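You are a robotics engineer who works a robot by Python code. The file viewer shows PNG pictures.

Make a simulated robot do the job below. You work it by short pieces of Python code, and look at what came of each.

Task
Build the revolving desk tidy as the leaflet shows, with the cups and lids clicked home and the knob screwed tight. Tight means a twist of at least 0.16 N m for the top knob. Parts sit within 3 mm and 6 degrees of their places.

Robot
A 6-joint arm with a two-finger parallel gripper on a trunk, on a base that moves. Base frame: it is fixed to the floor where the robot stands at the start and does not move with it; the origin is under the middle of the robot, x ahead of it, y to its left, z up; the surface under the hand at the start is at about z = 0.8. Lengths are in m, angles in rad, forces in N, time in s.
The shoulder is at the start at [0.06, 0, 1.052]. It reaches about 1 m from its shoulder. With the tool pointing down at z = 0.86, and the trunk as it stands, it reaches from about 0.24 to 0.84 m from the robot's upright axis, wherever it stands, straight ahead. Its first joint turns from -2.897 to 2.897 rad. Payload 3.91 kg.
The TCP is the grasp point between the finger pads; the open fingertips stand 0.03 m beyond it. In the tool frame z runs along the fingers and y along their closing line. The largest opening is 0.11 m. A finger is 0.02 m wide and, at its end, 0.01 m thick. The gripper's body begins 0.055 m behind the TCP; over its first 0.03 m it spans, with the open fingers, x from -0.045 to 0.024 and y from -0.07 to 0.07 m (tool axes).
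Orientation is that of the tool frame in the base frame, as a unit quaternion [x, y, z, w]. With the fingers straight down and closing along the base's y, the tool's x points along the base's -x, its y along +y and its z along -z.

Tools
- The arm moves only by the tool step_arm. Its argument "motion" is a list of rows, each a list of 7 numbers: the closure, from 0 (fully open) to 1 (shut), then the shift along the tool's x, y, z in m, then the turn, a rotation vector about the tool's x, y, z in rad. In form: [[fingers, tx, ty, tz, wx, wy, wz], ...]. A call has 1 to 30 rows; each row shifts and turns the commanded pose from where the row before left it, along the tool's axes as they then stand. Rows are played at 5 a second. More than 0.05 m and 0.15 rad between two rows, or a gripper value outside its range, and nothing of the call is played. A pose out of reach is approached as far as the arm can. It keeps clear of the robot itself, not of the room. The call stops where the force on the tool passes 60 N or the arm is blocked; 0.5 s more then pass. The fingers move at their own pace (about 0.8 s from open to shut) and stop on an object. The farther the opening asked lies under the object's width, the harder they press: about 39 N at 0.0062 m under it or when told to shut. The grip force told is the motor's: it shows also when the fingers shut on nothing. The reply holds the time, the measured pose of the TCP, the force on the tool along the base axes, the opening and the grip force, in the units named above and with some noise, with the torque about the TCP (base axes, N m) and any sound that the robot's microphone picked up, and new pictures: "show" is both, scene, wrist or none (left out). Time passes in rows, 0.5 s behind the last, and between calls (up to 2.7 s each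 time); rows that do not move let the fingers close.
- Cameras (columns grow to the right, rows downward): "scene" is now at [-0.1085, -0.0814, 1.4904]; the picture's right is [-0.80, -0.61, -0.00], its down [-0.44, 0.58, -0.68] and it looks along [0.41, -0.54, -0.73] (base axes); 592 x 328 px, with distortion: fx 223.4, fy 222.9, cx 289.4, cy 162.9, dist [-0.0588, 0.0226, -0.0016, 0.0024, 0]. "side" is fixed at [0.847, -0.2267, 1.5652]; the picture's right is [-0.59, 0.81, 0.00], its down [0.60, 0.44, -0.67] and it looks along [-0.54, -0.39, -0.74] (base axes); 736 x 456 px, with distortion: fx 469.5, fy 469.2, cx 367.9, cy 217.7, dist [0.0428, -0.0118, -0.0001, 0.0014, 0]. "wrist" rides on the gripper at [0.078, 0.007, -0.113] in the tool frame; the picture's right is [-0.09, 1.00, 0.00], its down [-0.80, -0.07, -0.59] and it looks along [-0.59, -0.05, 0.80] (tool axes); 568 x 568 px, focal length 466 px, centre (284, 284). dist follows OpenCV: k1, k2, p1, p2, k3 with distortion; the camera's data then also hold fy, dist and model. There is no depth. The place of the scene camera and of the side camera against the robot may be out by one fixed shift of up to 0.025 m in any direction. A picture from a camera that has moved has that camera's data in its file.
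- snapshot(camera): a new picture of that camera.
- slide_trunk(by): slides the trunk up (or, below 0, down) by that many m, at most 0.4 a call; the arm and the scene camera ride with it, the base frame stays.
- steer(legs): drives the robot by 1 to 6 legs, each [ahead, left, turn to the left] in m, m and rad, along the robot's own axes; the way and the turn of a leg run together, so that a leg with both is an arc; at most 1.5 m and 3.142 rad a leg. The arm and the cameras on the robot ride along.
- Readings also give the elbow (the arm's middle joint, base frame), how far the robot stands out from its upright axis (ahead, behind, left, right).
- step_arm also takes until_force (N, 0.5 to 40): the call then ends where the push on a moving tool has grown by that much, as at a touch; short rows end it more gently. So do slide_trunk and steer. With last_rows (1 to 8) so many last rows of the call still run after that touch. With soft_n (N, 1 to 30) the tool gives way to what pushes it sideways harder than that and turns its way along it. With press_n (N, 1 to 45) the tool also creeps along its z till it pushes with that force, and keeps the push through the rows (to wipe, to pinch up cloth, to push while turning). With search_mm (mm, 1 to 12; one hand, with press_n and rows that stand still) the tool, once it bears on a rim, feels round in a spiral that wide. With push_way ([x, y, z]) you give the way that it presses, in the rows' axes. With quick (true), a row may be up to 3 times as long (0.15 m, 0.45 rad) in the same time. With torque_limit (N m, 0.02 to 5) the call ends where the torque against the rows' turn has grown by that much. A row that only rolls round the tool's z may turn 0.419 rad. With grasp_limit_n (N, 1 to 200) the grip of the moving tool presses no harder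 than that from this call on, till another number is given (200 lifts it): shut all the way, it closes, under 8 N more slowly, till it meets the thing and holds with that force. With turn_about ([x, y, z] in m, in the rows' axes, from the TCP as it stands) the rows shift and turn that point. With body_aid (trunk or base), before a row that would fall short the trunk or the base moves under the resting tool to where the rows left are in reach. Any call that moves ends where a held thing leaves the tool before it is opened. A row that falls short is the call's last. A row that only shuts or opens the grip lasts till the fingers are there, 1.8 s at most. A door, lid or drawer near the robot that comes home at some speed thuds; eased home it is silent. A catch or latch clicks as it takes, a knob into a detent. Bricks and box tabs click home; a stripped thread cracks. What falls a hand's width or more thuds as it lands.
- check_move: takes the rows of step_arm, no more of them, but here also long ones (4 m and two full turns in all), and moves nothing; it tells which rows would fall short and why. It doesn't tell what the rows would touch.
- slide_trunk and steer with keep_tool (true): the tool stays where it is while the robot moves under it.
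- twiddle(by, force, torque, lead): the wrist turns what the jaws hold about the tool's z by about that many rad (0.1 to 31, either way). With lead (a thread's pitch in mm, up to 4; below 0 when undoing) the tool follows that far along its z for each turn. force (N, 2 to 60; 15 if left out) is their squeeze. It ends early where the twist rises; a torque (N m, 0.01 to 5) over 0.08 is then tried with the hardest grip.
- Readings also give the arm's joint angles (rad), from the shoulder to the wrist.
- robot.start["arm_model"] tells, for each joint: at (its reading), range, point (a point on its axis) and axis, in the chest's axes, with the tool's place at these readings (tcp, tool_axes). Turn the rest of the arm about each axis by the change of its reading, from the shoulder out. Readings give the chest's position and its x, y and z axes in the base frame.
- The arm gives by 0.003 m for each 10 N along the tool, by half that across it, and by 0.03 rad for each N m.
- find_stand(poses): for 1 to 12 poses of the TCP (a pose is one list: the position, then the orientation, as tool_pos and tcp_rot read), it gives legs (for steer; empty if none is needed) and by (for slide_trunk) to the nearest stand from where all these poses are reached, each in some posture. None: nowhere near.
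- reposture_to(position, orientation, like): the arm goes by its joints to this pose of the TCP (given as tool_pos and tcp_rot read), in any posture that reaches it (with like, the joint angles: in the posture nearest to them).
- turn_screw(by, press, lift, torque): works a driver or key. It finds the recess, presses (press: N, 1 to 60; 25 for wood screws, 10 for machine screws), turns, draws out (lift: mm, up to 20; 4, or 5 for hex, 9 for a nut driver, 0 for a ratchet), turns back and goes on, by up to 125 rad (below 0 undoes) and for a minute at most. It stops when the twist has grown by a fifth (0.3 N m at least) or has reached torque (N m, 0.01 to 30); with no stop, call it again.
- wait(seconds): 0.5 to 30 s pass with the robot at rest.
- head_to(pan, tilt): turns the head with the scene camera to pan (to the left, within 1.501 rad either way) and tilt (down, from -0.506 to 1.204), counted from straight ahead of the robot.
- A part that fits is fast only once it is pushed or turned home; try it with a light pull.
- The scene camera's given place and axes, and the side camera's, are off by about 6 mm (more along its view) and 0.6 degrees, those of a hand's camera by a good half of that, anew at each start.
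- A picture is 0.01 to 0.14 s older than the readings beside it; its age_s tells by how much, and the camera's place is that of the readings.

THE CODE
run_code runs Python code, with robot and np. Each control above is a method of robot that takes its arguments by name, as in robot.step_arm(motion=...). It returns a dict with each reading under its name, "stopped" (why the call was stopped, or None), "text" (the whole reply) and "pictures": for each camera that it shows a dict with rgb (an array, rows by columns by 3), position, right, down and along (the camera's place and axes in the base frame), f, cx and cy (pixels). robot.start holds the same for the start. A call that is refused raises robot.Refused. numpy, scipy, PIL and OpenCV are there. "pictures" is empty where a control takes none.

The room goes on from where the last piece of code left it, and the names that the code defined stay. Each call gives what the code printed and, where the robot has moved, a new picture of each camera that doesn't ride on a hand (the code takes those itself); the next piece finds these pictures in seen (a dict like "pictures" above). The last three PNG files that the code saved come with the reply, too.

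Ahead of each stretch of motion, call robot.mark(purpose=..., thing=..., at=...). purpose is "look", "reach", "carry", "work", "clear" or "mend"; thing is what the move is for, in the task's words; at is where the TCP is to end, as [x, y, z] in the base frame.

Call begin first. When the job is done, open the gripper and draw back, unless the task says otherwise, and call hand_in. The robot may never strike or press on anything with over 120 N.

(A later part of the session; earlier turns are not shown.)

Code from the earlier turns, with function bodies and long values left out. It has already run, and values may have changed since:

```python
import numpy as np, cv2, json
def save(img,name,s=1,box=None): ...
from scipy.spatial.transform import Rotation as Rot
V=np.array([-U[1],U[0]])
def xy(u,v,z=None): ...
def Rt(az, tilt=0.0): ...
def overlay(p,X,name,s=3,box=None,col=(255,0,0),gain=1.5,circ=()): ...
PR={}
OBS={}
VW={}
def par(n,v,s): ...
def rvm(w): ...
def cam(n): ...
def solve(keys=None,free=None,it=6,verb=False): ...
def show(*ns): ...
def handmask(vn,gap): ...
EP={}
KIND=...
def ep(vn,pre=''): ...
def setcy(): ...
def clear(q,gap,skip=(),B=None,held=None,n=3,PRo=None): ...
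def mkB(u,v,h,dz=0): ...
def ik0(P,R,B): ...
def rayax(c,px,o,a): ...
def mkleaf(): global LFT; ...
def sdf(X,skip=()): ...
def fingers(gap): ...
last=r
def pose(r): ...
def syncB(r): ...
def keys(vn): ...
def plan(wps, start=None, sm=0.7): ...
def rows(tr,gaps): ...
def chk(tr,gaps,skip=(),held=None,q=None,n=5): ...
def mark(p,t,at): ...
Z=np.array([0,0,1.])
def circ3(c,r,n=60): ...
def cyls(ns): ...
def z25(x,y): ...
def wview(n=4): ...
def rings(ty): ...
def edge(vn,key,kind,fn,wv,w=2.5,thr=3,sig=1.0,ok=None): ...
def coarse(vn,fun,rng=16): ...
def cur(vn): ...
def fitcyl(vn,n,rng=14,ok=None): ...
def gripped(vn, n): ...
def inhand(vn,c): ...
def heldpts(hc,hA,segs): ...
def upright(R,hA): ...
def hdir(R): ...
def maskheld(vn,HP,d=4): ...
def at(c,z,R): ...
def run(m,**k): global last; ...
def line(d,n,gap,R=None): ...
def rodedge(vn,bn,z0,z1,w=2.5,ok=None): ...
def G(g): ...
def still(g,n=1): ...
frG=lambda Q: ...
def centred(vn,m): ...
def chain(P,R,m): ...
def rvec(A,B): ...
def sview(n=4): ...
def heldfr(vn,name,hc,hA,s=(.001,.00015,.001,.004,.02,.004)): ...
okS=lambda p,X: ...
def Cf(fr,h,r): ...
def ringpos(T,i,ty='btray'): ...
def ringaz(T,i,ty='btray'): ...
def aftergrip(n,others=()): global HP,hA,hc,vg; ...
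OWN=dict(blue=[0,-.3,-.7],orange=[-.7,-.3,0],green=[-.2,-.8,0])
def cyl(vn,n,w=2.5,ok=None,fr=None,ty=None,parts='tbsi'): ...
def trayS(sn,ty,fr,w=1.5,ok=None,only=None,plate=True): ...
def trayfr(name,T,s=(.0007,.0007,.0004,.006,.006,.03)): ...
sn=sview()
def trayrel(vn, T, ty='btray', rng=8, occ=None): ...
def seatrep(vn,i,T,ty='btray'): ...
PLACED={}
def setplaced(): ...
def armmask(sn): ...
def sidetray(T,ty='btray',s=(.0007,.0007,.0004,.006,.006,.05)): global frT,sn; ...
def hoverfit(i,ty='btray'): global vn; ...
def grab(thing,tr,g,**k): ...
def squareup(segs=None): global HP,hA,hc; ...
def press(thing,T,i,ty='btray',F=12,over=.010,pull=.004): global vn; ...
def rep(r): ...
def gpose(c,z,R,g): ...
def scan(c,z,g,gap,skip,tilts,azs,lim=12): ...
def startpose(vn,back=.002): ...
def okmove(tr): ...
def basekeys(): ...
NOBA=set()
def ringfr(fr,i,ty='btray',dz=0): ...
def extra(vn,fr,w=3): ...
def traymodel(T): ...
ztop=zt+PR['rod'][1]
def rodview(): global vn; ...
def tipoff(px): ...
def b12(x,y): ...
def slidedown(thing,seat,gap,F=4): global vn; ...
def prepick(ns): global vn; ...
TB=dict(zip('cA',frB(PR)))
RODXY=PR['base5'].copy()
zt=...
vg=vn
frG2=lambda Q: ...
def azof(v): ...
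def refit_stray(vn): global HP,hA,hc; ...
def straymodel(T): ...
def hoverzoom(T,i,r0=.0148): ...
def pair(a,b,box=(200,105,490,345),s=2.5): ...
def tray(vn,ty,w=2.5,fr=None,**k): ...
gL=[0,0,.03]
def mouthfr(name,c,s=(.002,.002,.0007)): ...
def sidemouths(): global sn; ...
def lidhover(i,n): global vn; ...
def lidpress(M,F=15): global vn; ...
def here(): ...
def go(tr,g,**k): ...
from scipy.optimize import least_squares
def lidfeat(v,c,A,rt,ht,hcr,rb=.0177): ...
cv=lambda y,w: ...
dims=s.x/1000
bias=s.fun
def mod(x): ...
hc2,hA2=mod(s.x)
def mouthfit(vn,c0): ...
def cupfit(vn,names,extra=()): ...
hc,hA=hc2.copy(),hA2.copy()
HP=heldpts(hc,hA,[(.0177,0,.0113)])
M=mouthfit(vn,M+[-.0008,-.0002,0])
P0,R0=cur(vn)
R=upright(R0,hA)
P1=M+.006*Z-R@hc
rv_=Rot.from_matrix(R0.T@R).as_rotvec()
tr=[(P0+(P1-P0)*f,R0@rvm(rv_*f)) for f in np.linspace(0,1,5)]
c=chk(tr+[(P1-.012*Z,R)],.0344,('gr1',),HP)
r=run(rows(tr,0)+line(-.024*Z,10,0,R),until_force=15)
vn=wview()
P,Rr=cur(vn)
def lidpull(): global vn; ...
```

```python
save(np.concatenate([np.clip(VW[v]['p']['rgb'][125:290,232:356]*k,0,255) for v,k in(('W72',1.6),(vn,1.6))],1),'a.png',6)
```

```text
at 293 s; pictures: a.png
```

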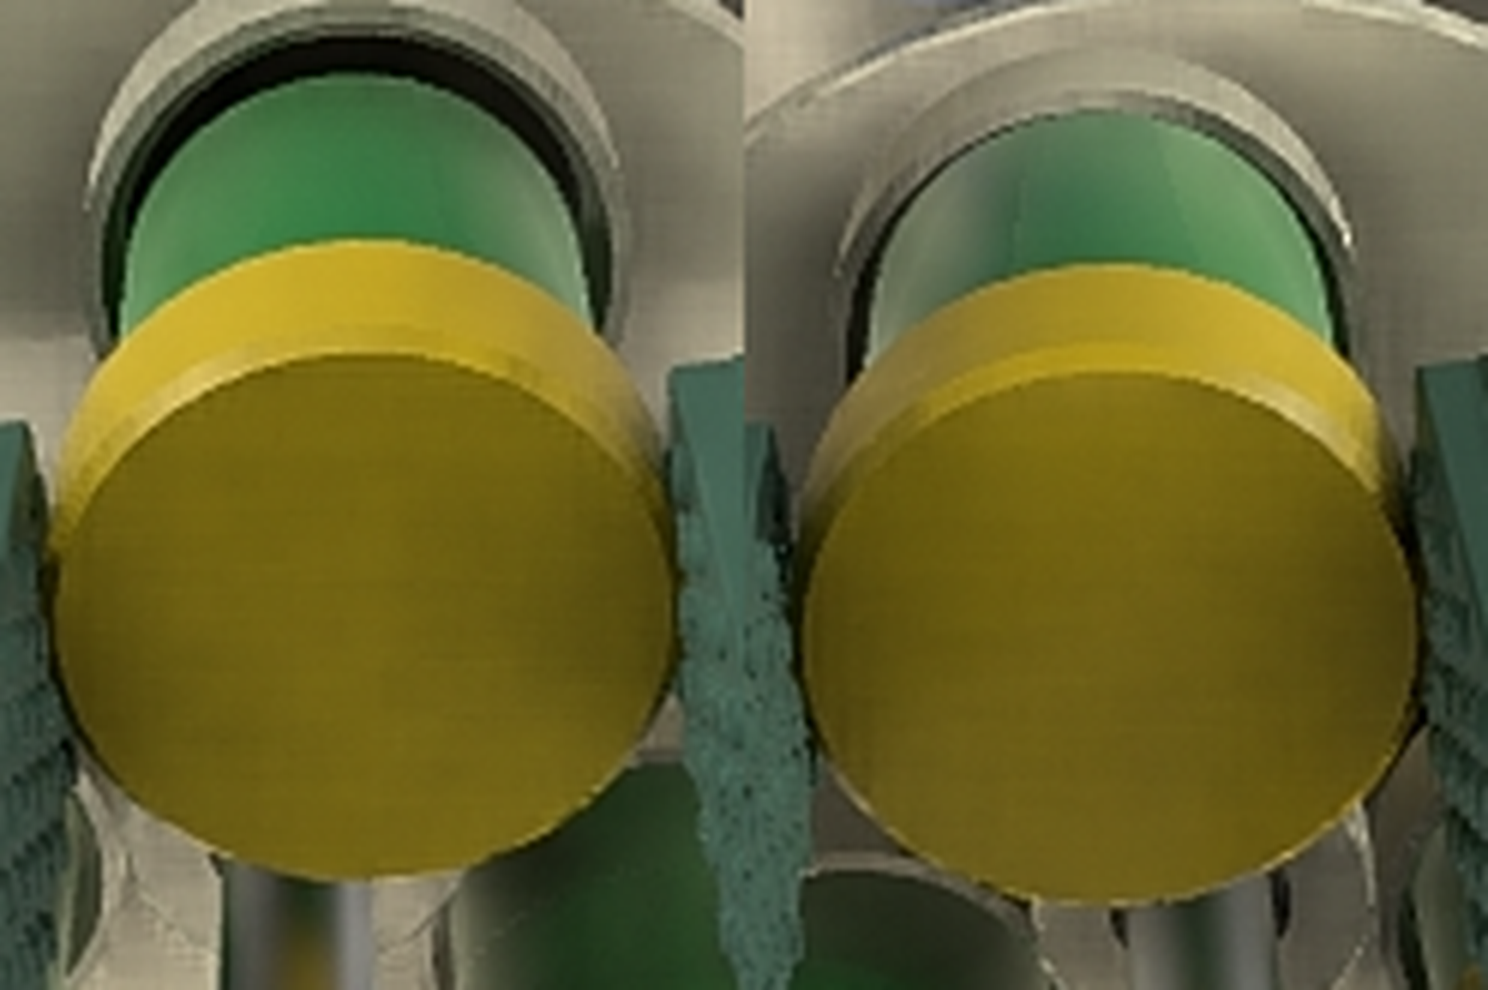

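```python
s=least_squares(lambda x:np.r_[lidfeat(vn,*mod(x),*dims)-bias-cv([53,132,162,691],614),x[1]*.3],[.1,.1,1],diff_step=1e-2);print(s.x,s.fun);hc,hA=mod(s.x)
vb=vn;P0,R0=here();print(R0@hA[:,2]);R=upright(R0,hA);foot=P0+R0@(hc-.035*hA[:,2]);out=R[:,0]*[1,1,0]
P1=foot-.0016*out+.0345*Z-R@hc;print((P1+R@hc-M)*1000)
rv_=Rot.from_matrix(R0.T@R).as_rotvec();tr=[(P0+(P1-P0)*f,R0@rvm(rv_*f)) for f in np.linspace(0,1,3)]
mark('work','yellow lid',P1-.006*Z);r=run(rows(tr,0)+line(-.006*Z,3,0,R),until_force=4)
vn=wview();NOBA.add(vn);P,Rr=cur(vn);print(vn,(P+Rr@hc-M)*1000,Rr@hA[:,2]);pair(vb,vn,(140,100,430,340))
PLACED['lid3']=('stray',0);setplaced()
```

```text
[ 0.6333 -0.3194  4.5114] [-0.0431  0.2367 -0.2141  0.0152 -0.0485 -0.0958]
[ 0.0751 -0.0093  0.9971]
[-1.4138  0.9435  1.1213]
t 294.3 P [ 0.3833 -0.3748  1.0058] F [1.4, -0.9, -0.1] M [0.0, -0.09, -0.04] gap 0.0342 26.6 stop  []
W81 [-1.3654  1.6514 -3.8494] [ 0.001  -0.0048  1.    ]
at 294 s; pictures: scene, side, a.png
```

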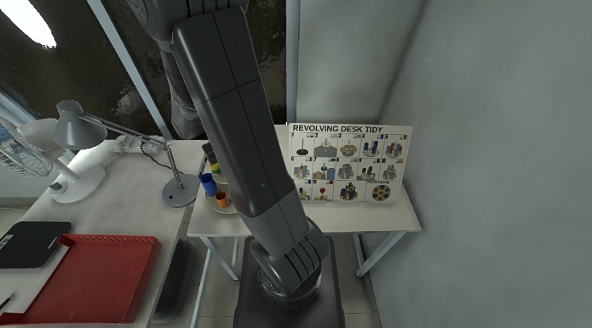

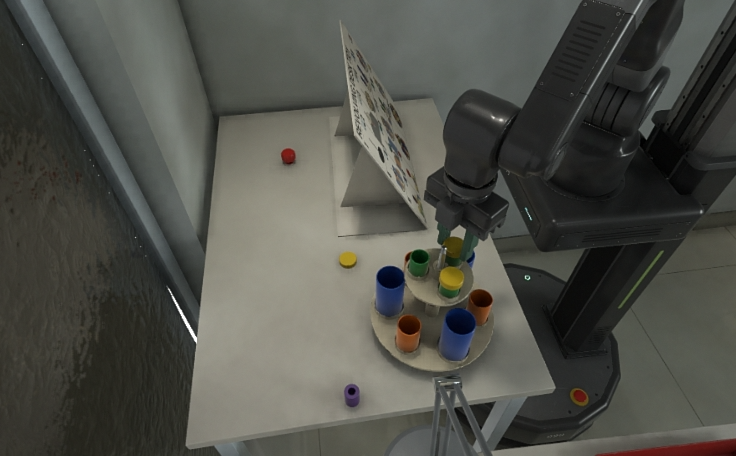

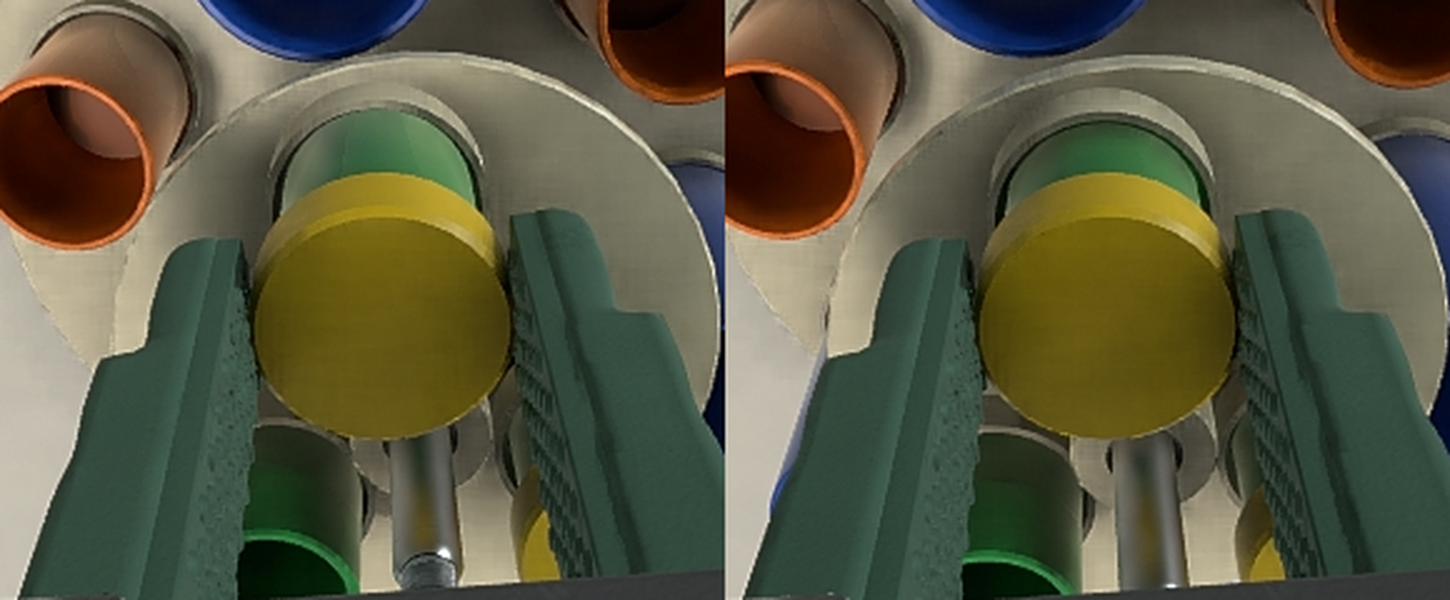

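```python
P0,R0=here();n='lid1';R=Rt(22,4);Pg=gpose(PR[n],zt+.0032,R,gL)
tr=plan([(P0+.075*Z,R0,.15),(xy(.27,.29,1.07),Rt(22,2),.2),(Pg+.13*Z,R,.2),(Pg+.035*Z,R,.13)],(P0,R0),sm=.6)
c=chk(tr,.050,('lid3','gr1','lid1'),n=10);chk(tr+[(Pg,R)],.050,('lid3','gr1','lid1','table','lid2','stray','stray.h','rod','gr2','gr3'),n=6)
if c>=12 and okmove(tr):
    mark('clear','yellow lid',P0);r=run(still(.050))
    mark('reach','yellow lid',Pg);r=go(tr,.050)
    prepick([n]);MO=sidemouths()
    save(np.clip(VW[sn]['p']['rgb']*1.4,0,255),'a.png',6,(360,230,510,380))
```

```text
rows 22 ikerr 0.0000 maxdq 0.18 minq6 0.53 q [-0.31  0.94  1.67 -0.14  0.53 -1.55] [(21, 'cam-leaflet', 17), (21, 'fing-lid2', 0), (24, 'fing-gr2', 0), (25, 'body-leaflet', 17), (26, 'fing-stray.h', 0), (28, 'fing-stray', 0), (29, 'fing-rod', 0), (30, 'fing-gr3', 0), (34, 'arm-leaflet', 21), (38, 'fing-table', 21)]
rows 23 ikerr 0.0000 maxdq 0.18 minq6 0.46 q [-0.31  1.02  1.66 -0.16  0.46 -1.53] [(21, 'cam-leaflet', 17), (25, 'body-leaflet', 17), (34, 'arm-leaflet', 21), (41, 'fing-leaflet', 16), (46, 'fing-teal', 0), (51, 'arm-gr3', 22)]
every row is in reach
t 295.3 P [ 0.3837 -0.376   1.0057] F [-0.1, -0.7, -0.2] M [0.02, -0.02, 0.01] gap 0.0502 0.1 stop  ['mean force: [0.62, -0.23, 0.19]']
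t 300.0 P [ 0.4014 -0.5798  0.8647] F [-1.7, -1.0, -0.4] M [0.02, -0.04, 0.0] gap 0.0502 0.1 stop  []
W82 [array([-2.,  6.])]
rms 0.2665792585030044 182
vW82 [-1.46 -0.98 -0.6  -0.21  0.33 -0.01] +- [0.11 0.17 0.37 0.99 0.99 1.  ]
gr3 1 az 68.2 r 33.6 z 180.3
at 300 s; pictures: scene, side, b.png, a.png
```

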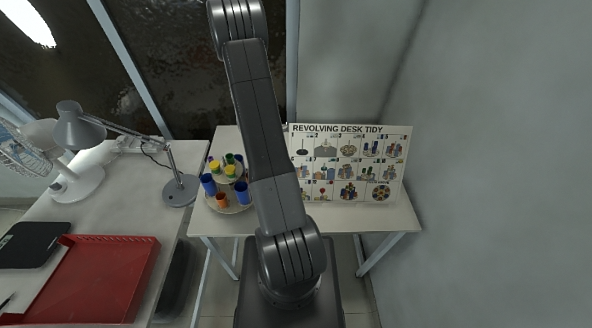

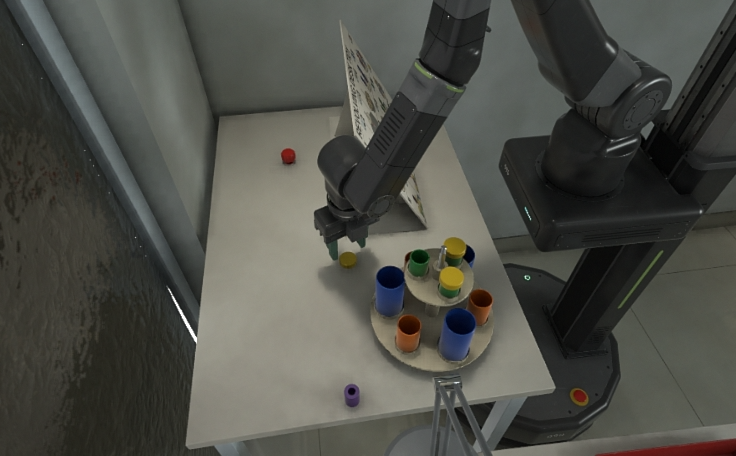

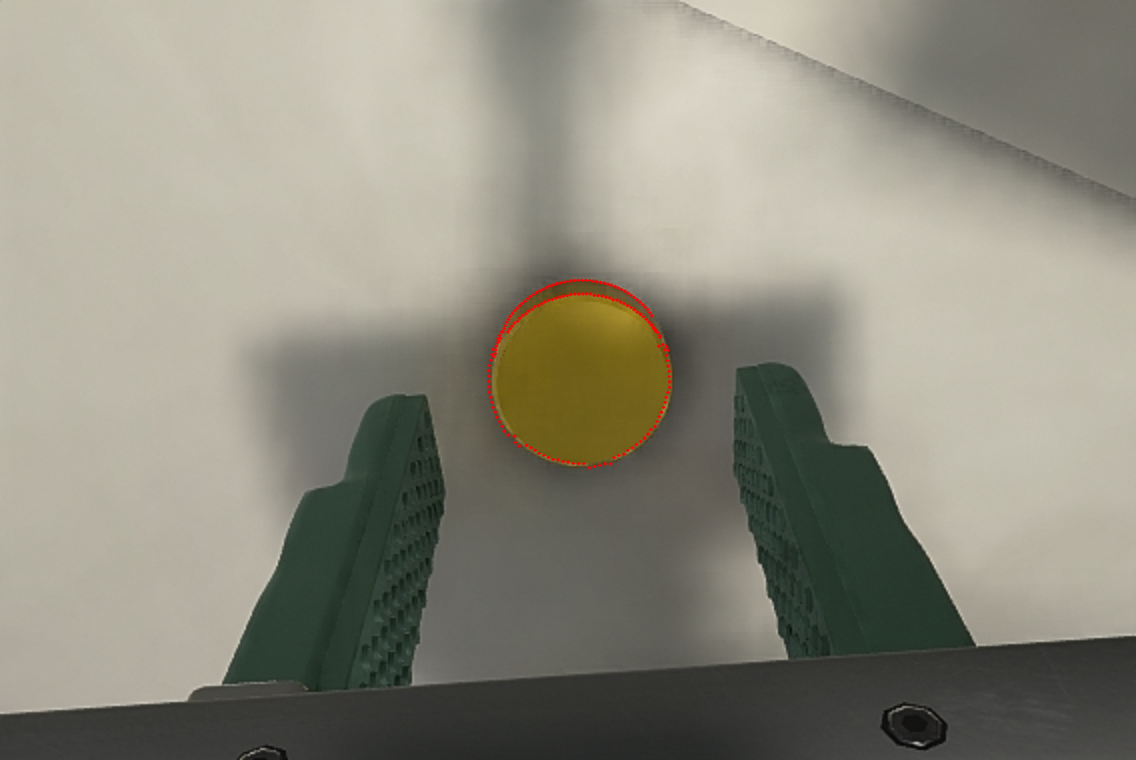

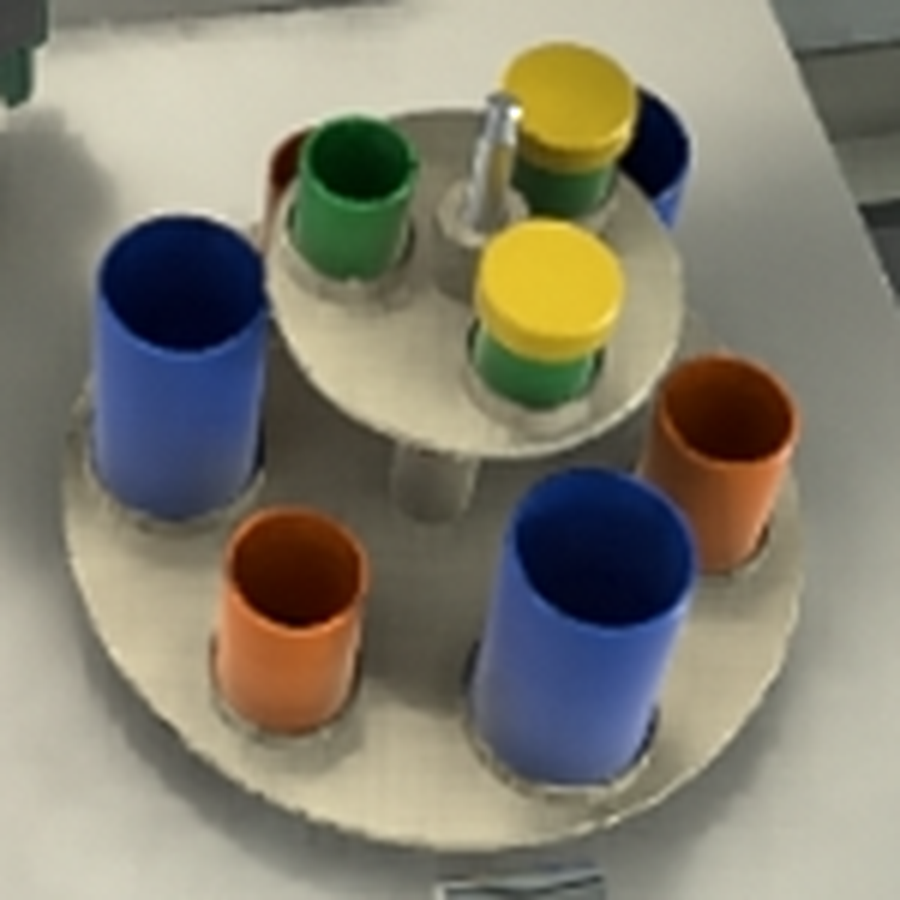

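```python
tr=plan([(Pg,R,.06)],cur(vn),sm=.4);g=np.full(len(tr)-1,.050);chk(tr,g,(n,'table'));assert np.linalg.norm(tr[0][0]-pose(last)[0])<.005
r=grab('yellow lid',tr,g,grasp_limit_n=30);aftergrip(n);vn=vg;squareup();print(hc,hA[:,2])
P0,R0=cur(vn);i=1;R=upright(Rt(62,4),hA);Ph=MO[i]+.024*Z-R@hc
tr=plan([(P0+.12*Z,R0,.16),(xy(.265,.29,1.065),Rt(30,4),.2),(Ph+.035*Z+np.r_[.012*V,0],R,.16),(Ph,R,.1)],(P0,R0),sm=.6)
c=chk(tr,.0344,('table',),HP,n=8);okmove(tr);print(P0,pose(last)[0],Ph)
```

```text
rows 5 ikerr 0.0000 maxdq 0.03 minq6 0.46 q [-0.31  1.02  1.66 -0.16  0.46 -1.53] [(33, 'arm-leaflet', 0), (33, 'body-leaflet', 0), (42, 'cam-leaflet', 0), (42, 'fing-leaflet', 2), (51, 'arm-gr3', 4)]
t 302.6 P [ 0.4019 -0.5798  0.8308] F [0.6, -0.2, 0.6] M [0.0, 0.0, 0.02] gap 0.0344 26.9 stop  ['mean force: [0.22, -0.04, 0.54]']
W83 shift [1.5 7. ]
rms 0.18940455802174005 138
moved [2.3504 1.6066]
hc [-1.9874  0.0412 34.0246] [ 0.0662 -0.0032 -0.9978]
[-0.002  0.     0.034] [ 0.0662 -0.     -0.9978]
rows 16 ikerr 0.0000 maxdq 0.09 minq6 0.47 q [-0.7   0.5   1.78 -0.08  0.84 -1.92] [(11, 'held-rod', 15), (23, 'cam-leaflet', 3), (23, 'fing-rod', 15), (24, 'held-gr3', 15), (27, 'body-leaflet', 3), (28, 'fing-gr3', 15), (31, 'held-lid3', 15), (32, 'fing-lid3', 15)]
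every row is in reach
[ 0.4042 -0.5787  0.8335] [ 0.4019 -0.5798  0.8308] [ 0.4323 -0.4096  1.0378]
at 303 s; pictures: scene, side, a.png
```

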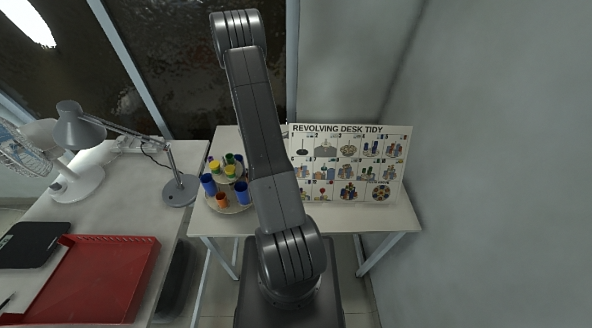

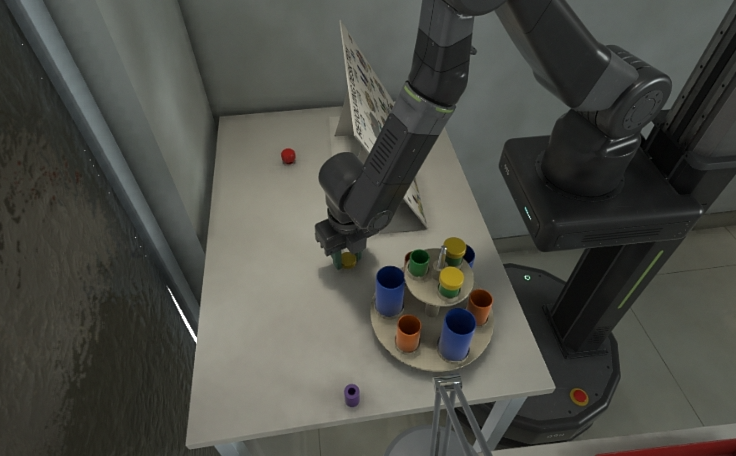

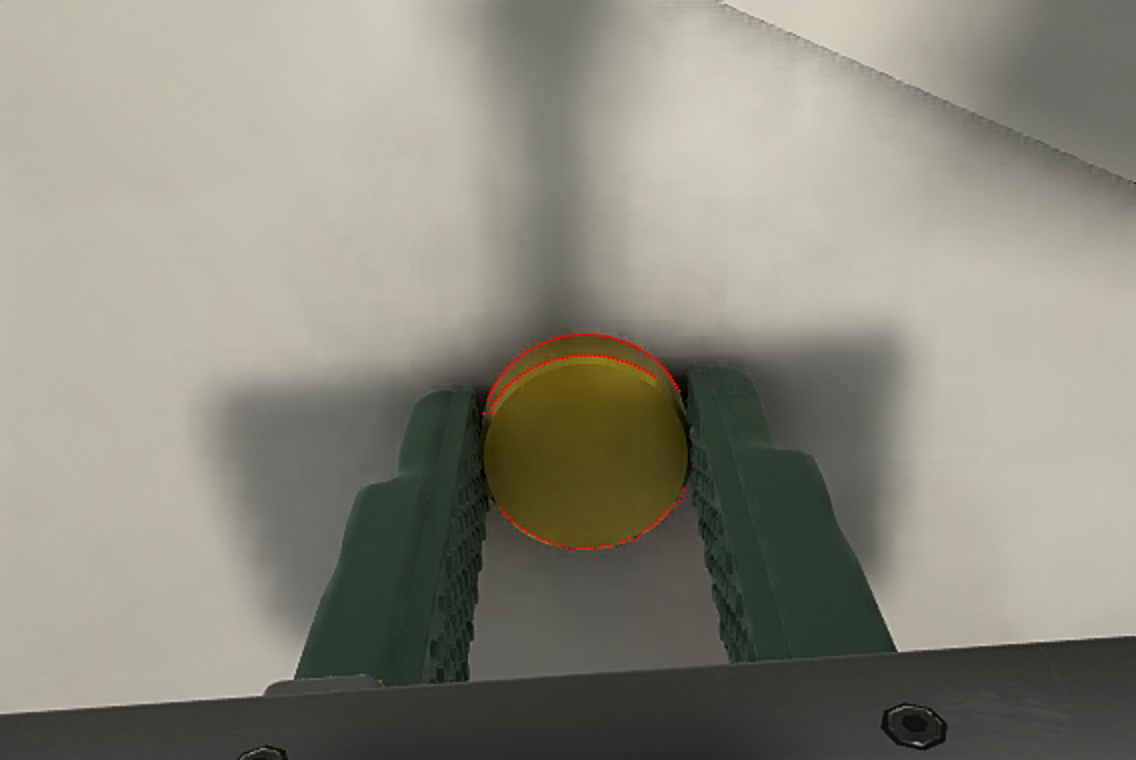

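```python
mark('carry','yellow lid',Ph-.028*Z);r=go(tr,0);M=lidhover(i,n);print(cur(vn)[0])
```

```text
t 306.5 P [ 0.4316 -0.4091  1.037 ] F [-0.2, 0.2, 0.8] M [-0.02, 0.03, 0.03] gap 0.0344 27.7 stop  []
W84 [-6.  0.]
rms 0.31642932127812573 37
mouth vs side [2.2219 0.5532 0.0322] lid-mouth [-0.8975 -0.4856 22.3786] [ 0.0034 -0.0031  1.    ]
[ 0.4338 -0.4096  1.0362]
at 307 s; pictures: scene, side, a.png, c.png
```

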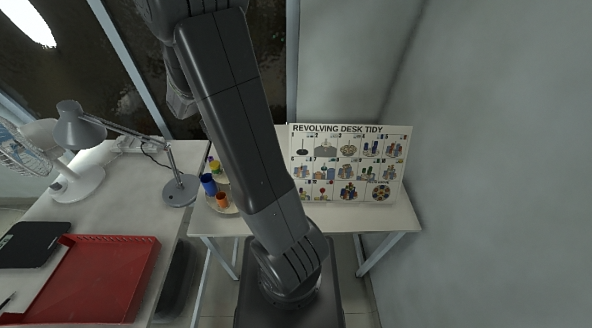

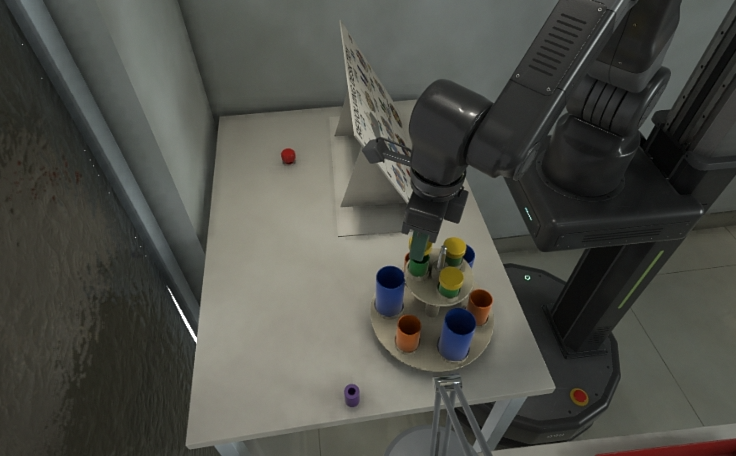

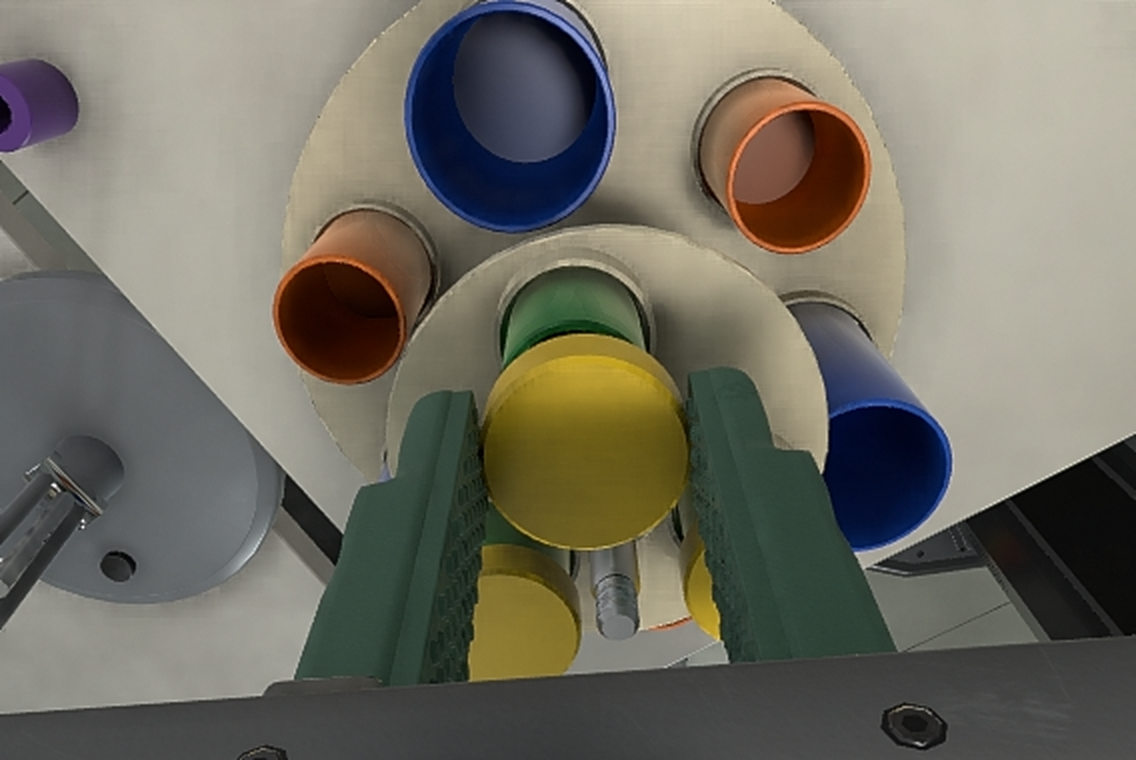

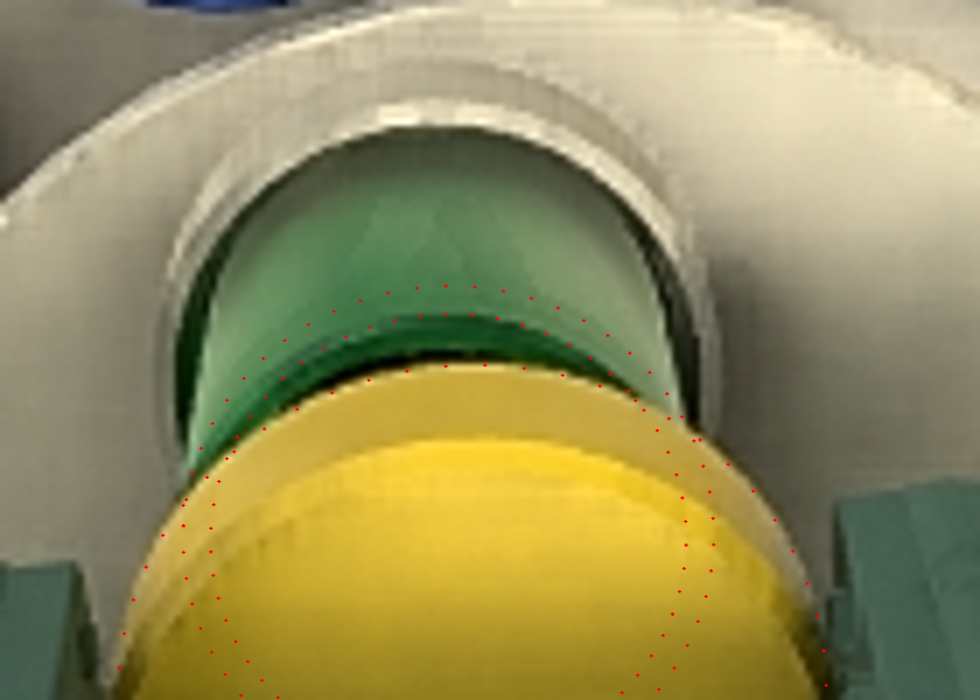

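```python
for k in keys(vn): OBS.pop(k);EP.pop(k,None)
print({m:round(ringaz(TB,PLACED[m][1],'btray')) for m in['or1','or2','or3','blue1','blue2','blue3']})
vis=[m for m in['or1','or2','or3','blue1','blue2','blue3'] if abs((ringaz(TB,PLACED[m][1],'btray')-62+180)%360-180)<115]
cupfit(vn,vis,['purple']);P,Rr=cur(vn)
for k in keys(vn): OBS.pop(k)
def mouthfit2(vn,c0):
    fr=mouthfr('M'+vn,c0,(.003,.003,.0007));D=PR['dgreen']
    def f():
        edge(vn,'greenM.top','near',Cf(fr,D[1],D[0]+.0006),OWN['green'],2);edge(vn,'greenM.side','side',lambda Q:(Q['M'+vn]-.02*Z,D[0],.02),None,2,sig=2)
    f();solve(keys(vn),['M'+vn]);f();solve(keys(vn),['M'+vn],verb=True);M=PR['M'+vn].copy();P,R=cur(vn)
    overlay(cam(vn),np.r_[circ3(M,D[2]),circ3(M,D[0]),circ3([0,0,0],.0177)@(R@hA).T+P+R@hc],'c.png',7,(225,115,365,215),gain=1.8);return M
M=mouthfit2(vn,M+PR['v'+vn][:3]-.0024*Rr[:,0]*[1,1,0]);print('vs side',(M-MO[1])*1000,Rr.T@(M-MO[1])*1000,'lid-mouth',(P+Rr@hc-M)*1000,np.linalg.norm(M[:2]-RODXY))
overlay(cam(vn),circ3(np.r_[RODXY,ztop],.0032,12),'b.png',12,(275,265,345,335),gain=1.8)
```

```text
{'or1': 14, 'or2': -107, 'or3': 133, 'blue1': -47, 'blue2': -167, 'blue3': 74}
or1 [-3.  2.]
or3 [-1.5  1. ]
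blue1 [-3.5  0. ]
blue3 [-1.5  2.5]
rms 0.2707033432923795 225
vW84 [-0.93 -1.24  0.06  0.19  0.7  -1.05] +- [0.84 0.78 0.51 2.79 2.68 2.6 ]
TBW84 [  1.09  -0.62   0.07  -5.9  -12.35  -3.86] +- [0.44 0.56 0.48 3.78 3.37 2.82]
rms 0.321436336013653 37
vs side [0.4534 1.7016 0.0669] [-1.4979 -0.914  -0.1627] lid-mouth [-0.0867 -2.8641 22.4046] 0.03220010966607231
at 307 s; pictures: a.png, c.png, b.png
```

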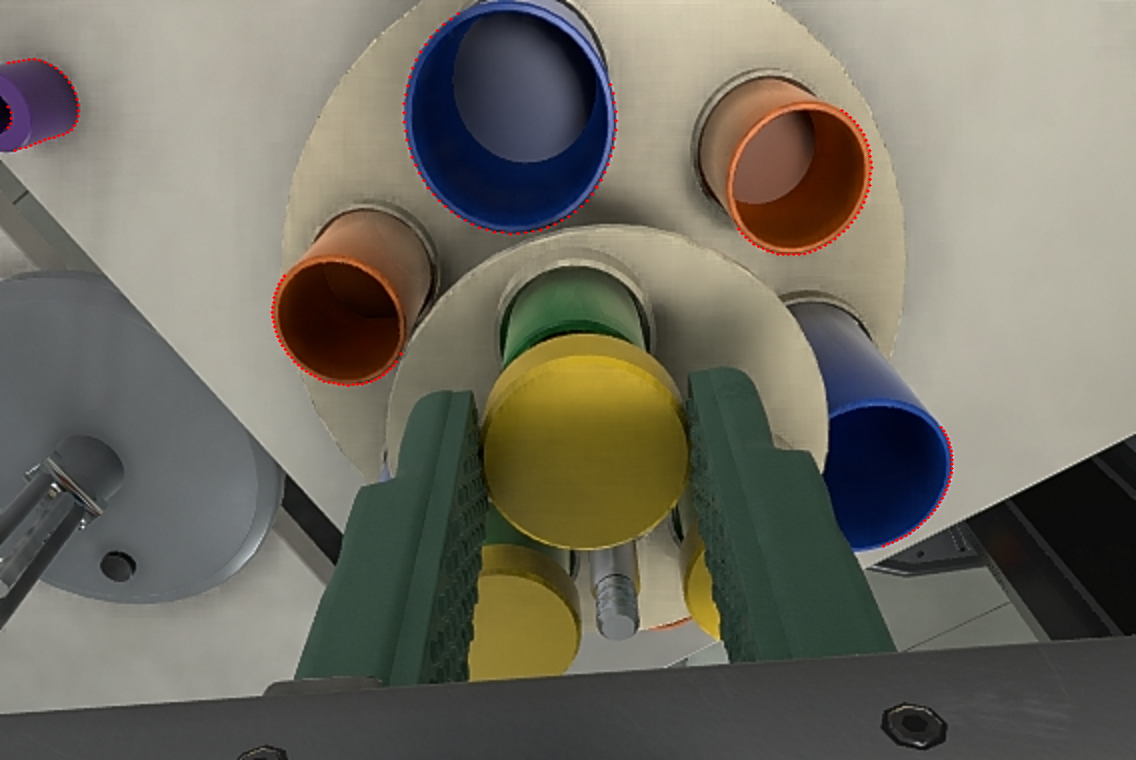

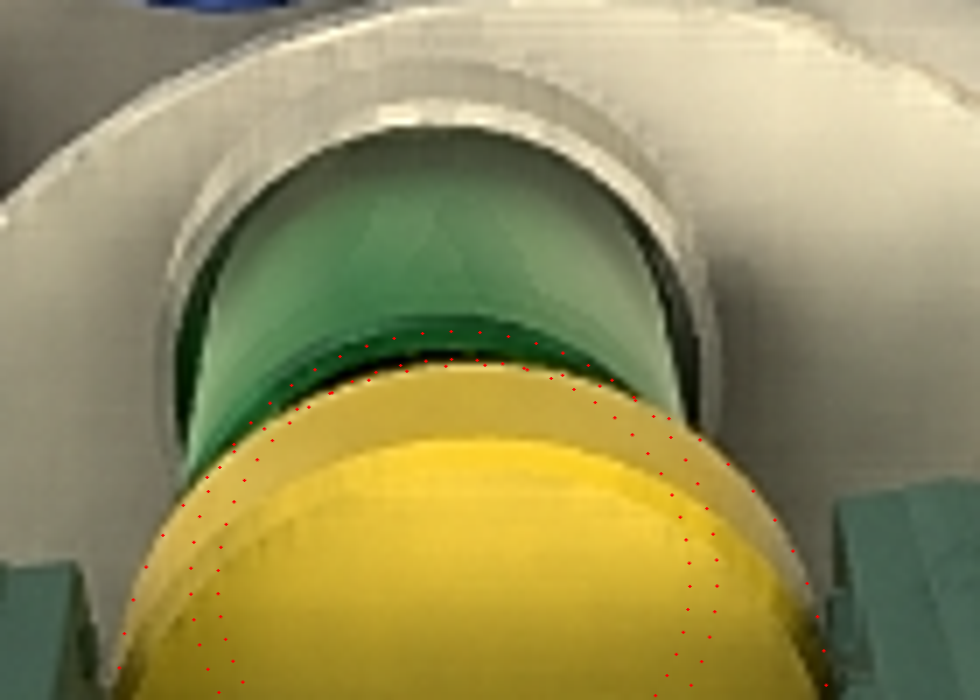

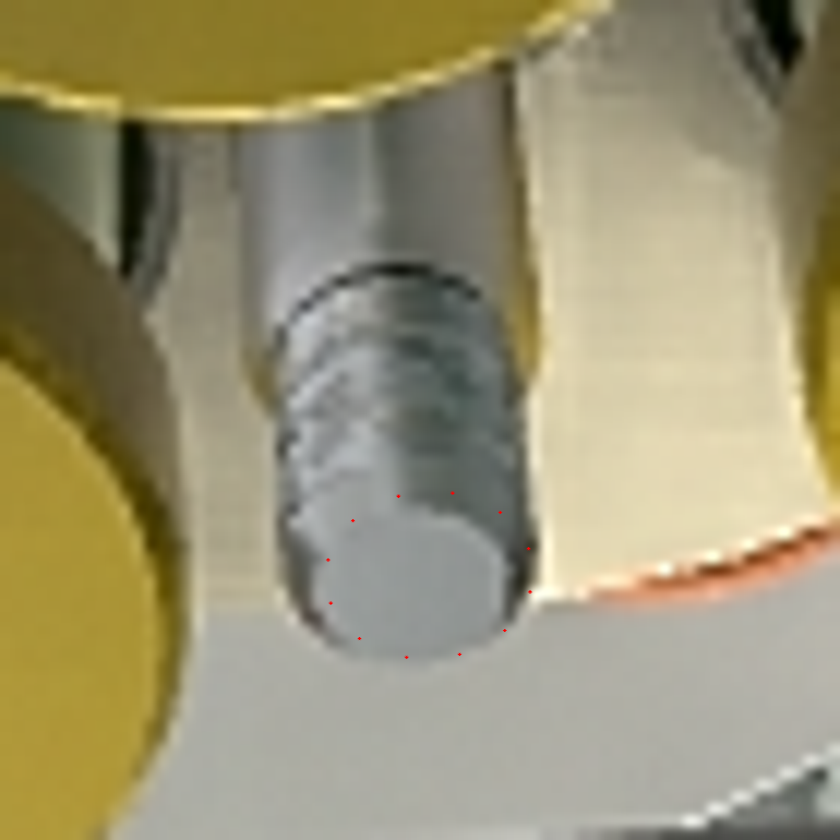

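```python
M=M+.0009*Rr[:,0]*[1,1,0];assert np.linalg.norm(cur(vn)[0]-pose(last)[0])<.005
r=lidpress(M);print(r['text'].split('\n')[-2:])
```

```text
t 309.8 P [ 0.4335 -0.41    1.0052] F [0.4, -1.0, 2.4] M [-0.05, -0.02, -0.02] gap 0.0344 27.1 stop stopped in row 14: the force on the tool changed by as much as was asked ['heard: snap']
W85 lid-mouth [ 1.9293  0.2376 -6.3447]
['heard: snap', "stopped in row 14: the force on the tool changed by as much as was asked; the commanded pose now lies on the row's line, as far along as the tool got"]
at 310 s; pictures: scene, side, a.png
```

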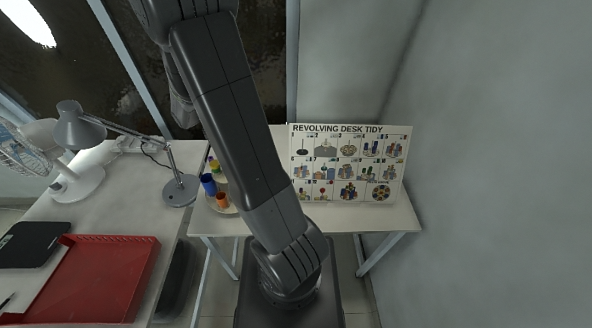

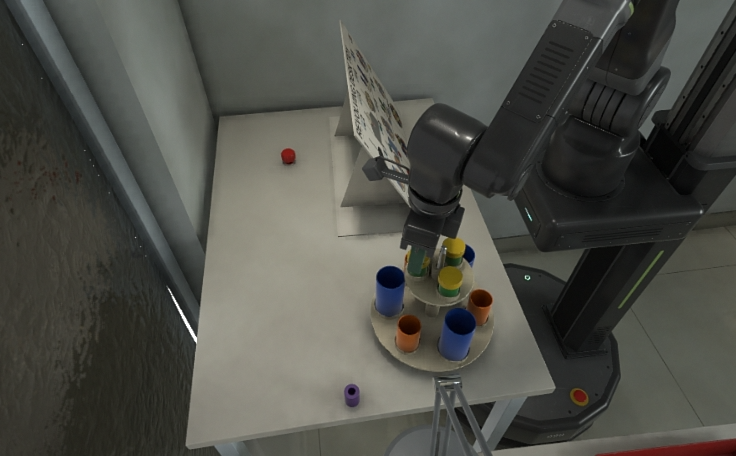

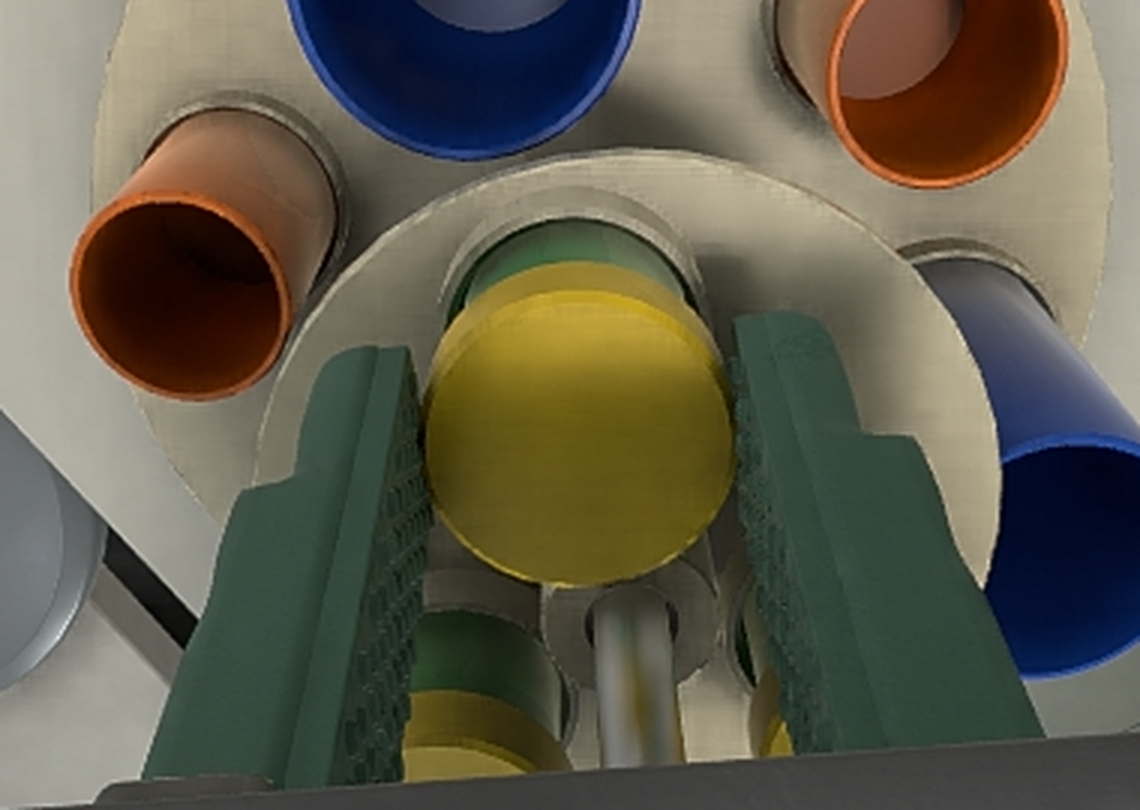

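```python
save(np.concatenate([np.clip(VW[v]['p']['rgb'][160:290,232:356]*k,0,255) for v,k in(('W84',1.4),(vn,1.4))],1),'a.png',6)
```

```text
at 310 s; pictures: a.png
```

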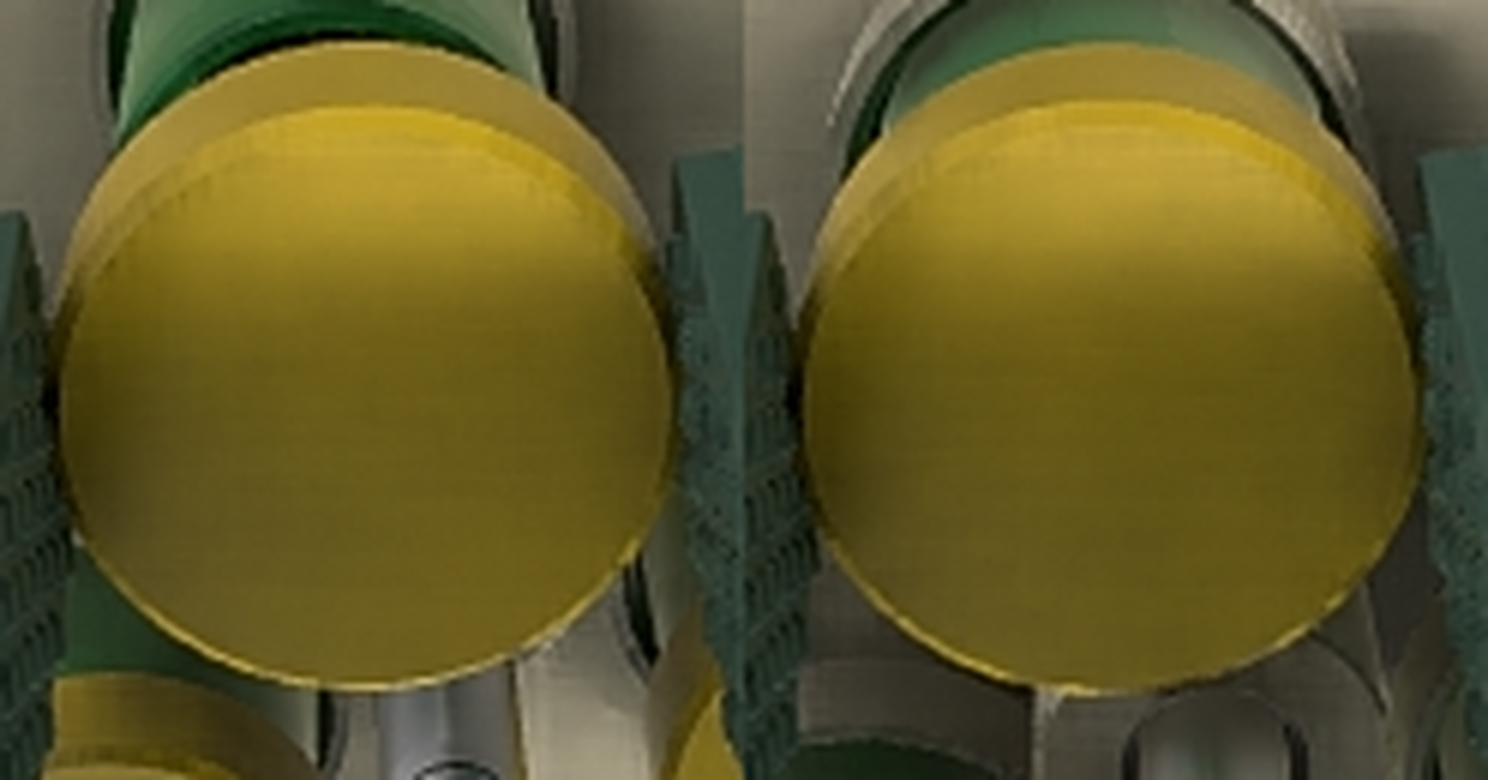

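```python
hc,hA=mod([-.2,0,-1.6]);vb=vn;P0,R0=here();R=upright(R0,hA);c0=P0+R0@hc;P1=c0+np.r_[(M-c0)[:2]*.5,.008]-R@hc
rv_=Rot.from_matrix(R0.T@R).as_rotvec();tr=[(P0+(P1-P0)*f,R0@rvm(rv_*f)) for f in np.linspace(0,1,4)]
mark('work','yellow lid',P1);r=go(tr,0,until_force=9)
vn=wview();NOBA.add(vn);P,Rr=cur(vn);print(vn,(P+Rr@hc-M)*1000);pair(vb,vn,(140,100,430,340))
```

```text
t 310.9 P [ 0.4319 -0.408   1.0131] F [-0.5, -0.5, -0.4] M [-0.03, 0.03, -0.03] gap 0.0344 26.8 stop  []
W86 [-0.4637  0.5649 -0.533 ]
at 311 s; pictures: scene, side, a.png
```

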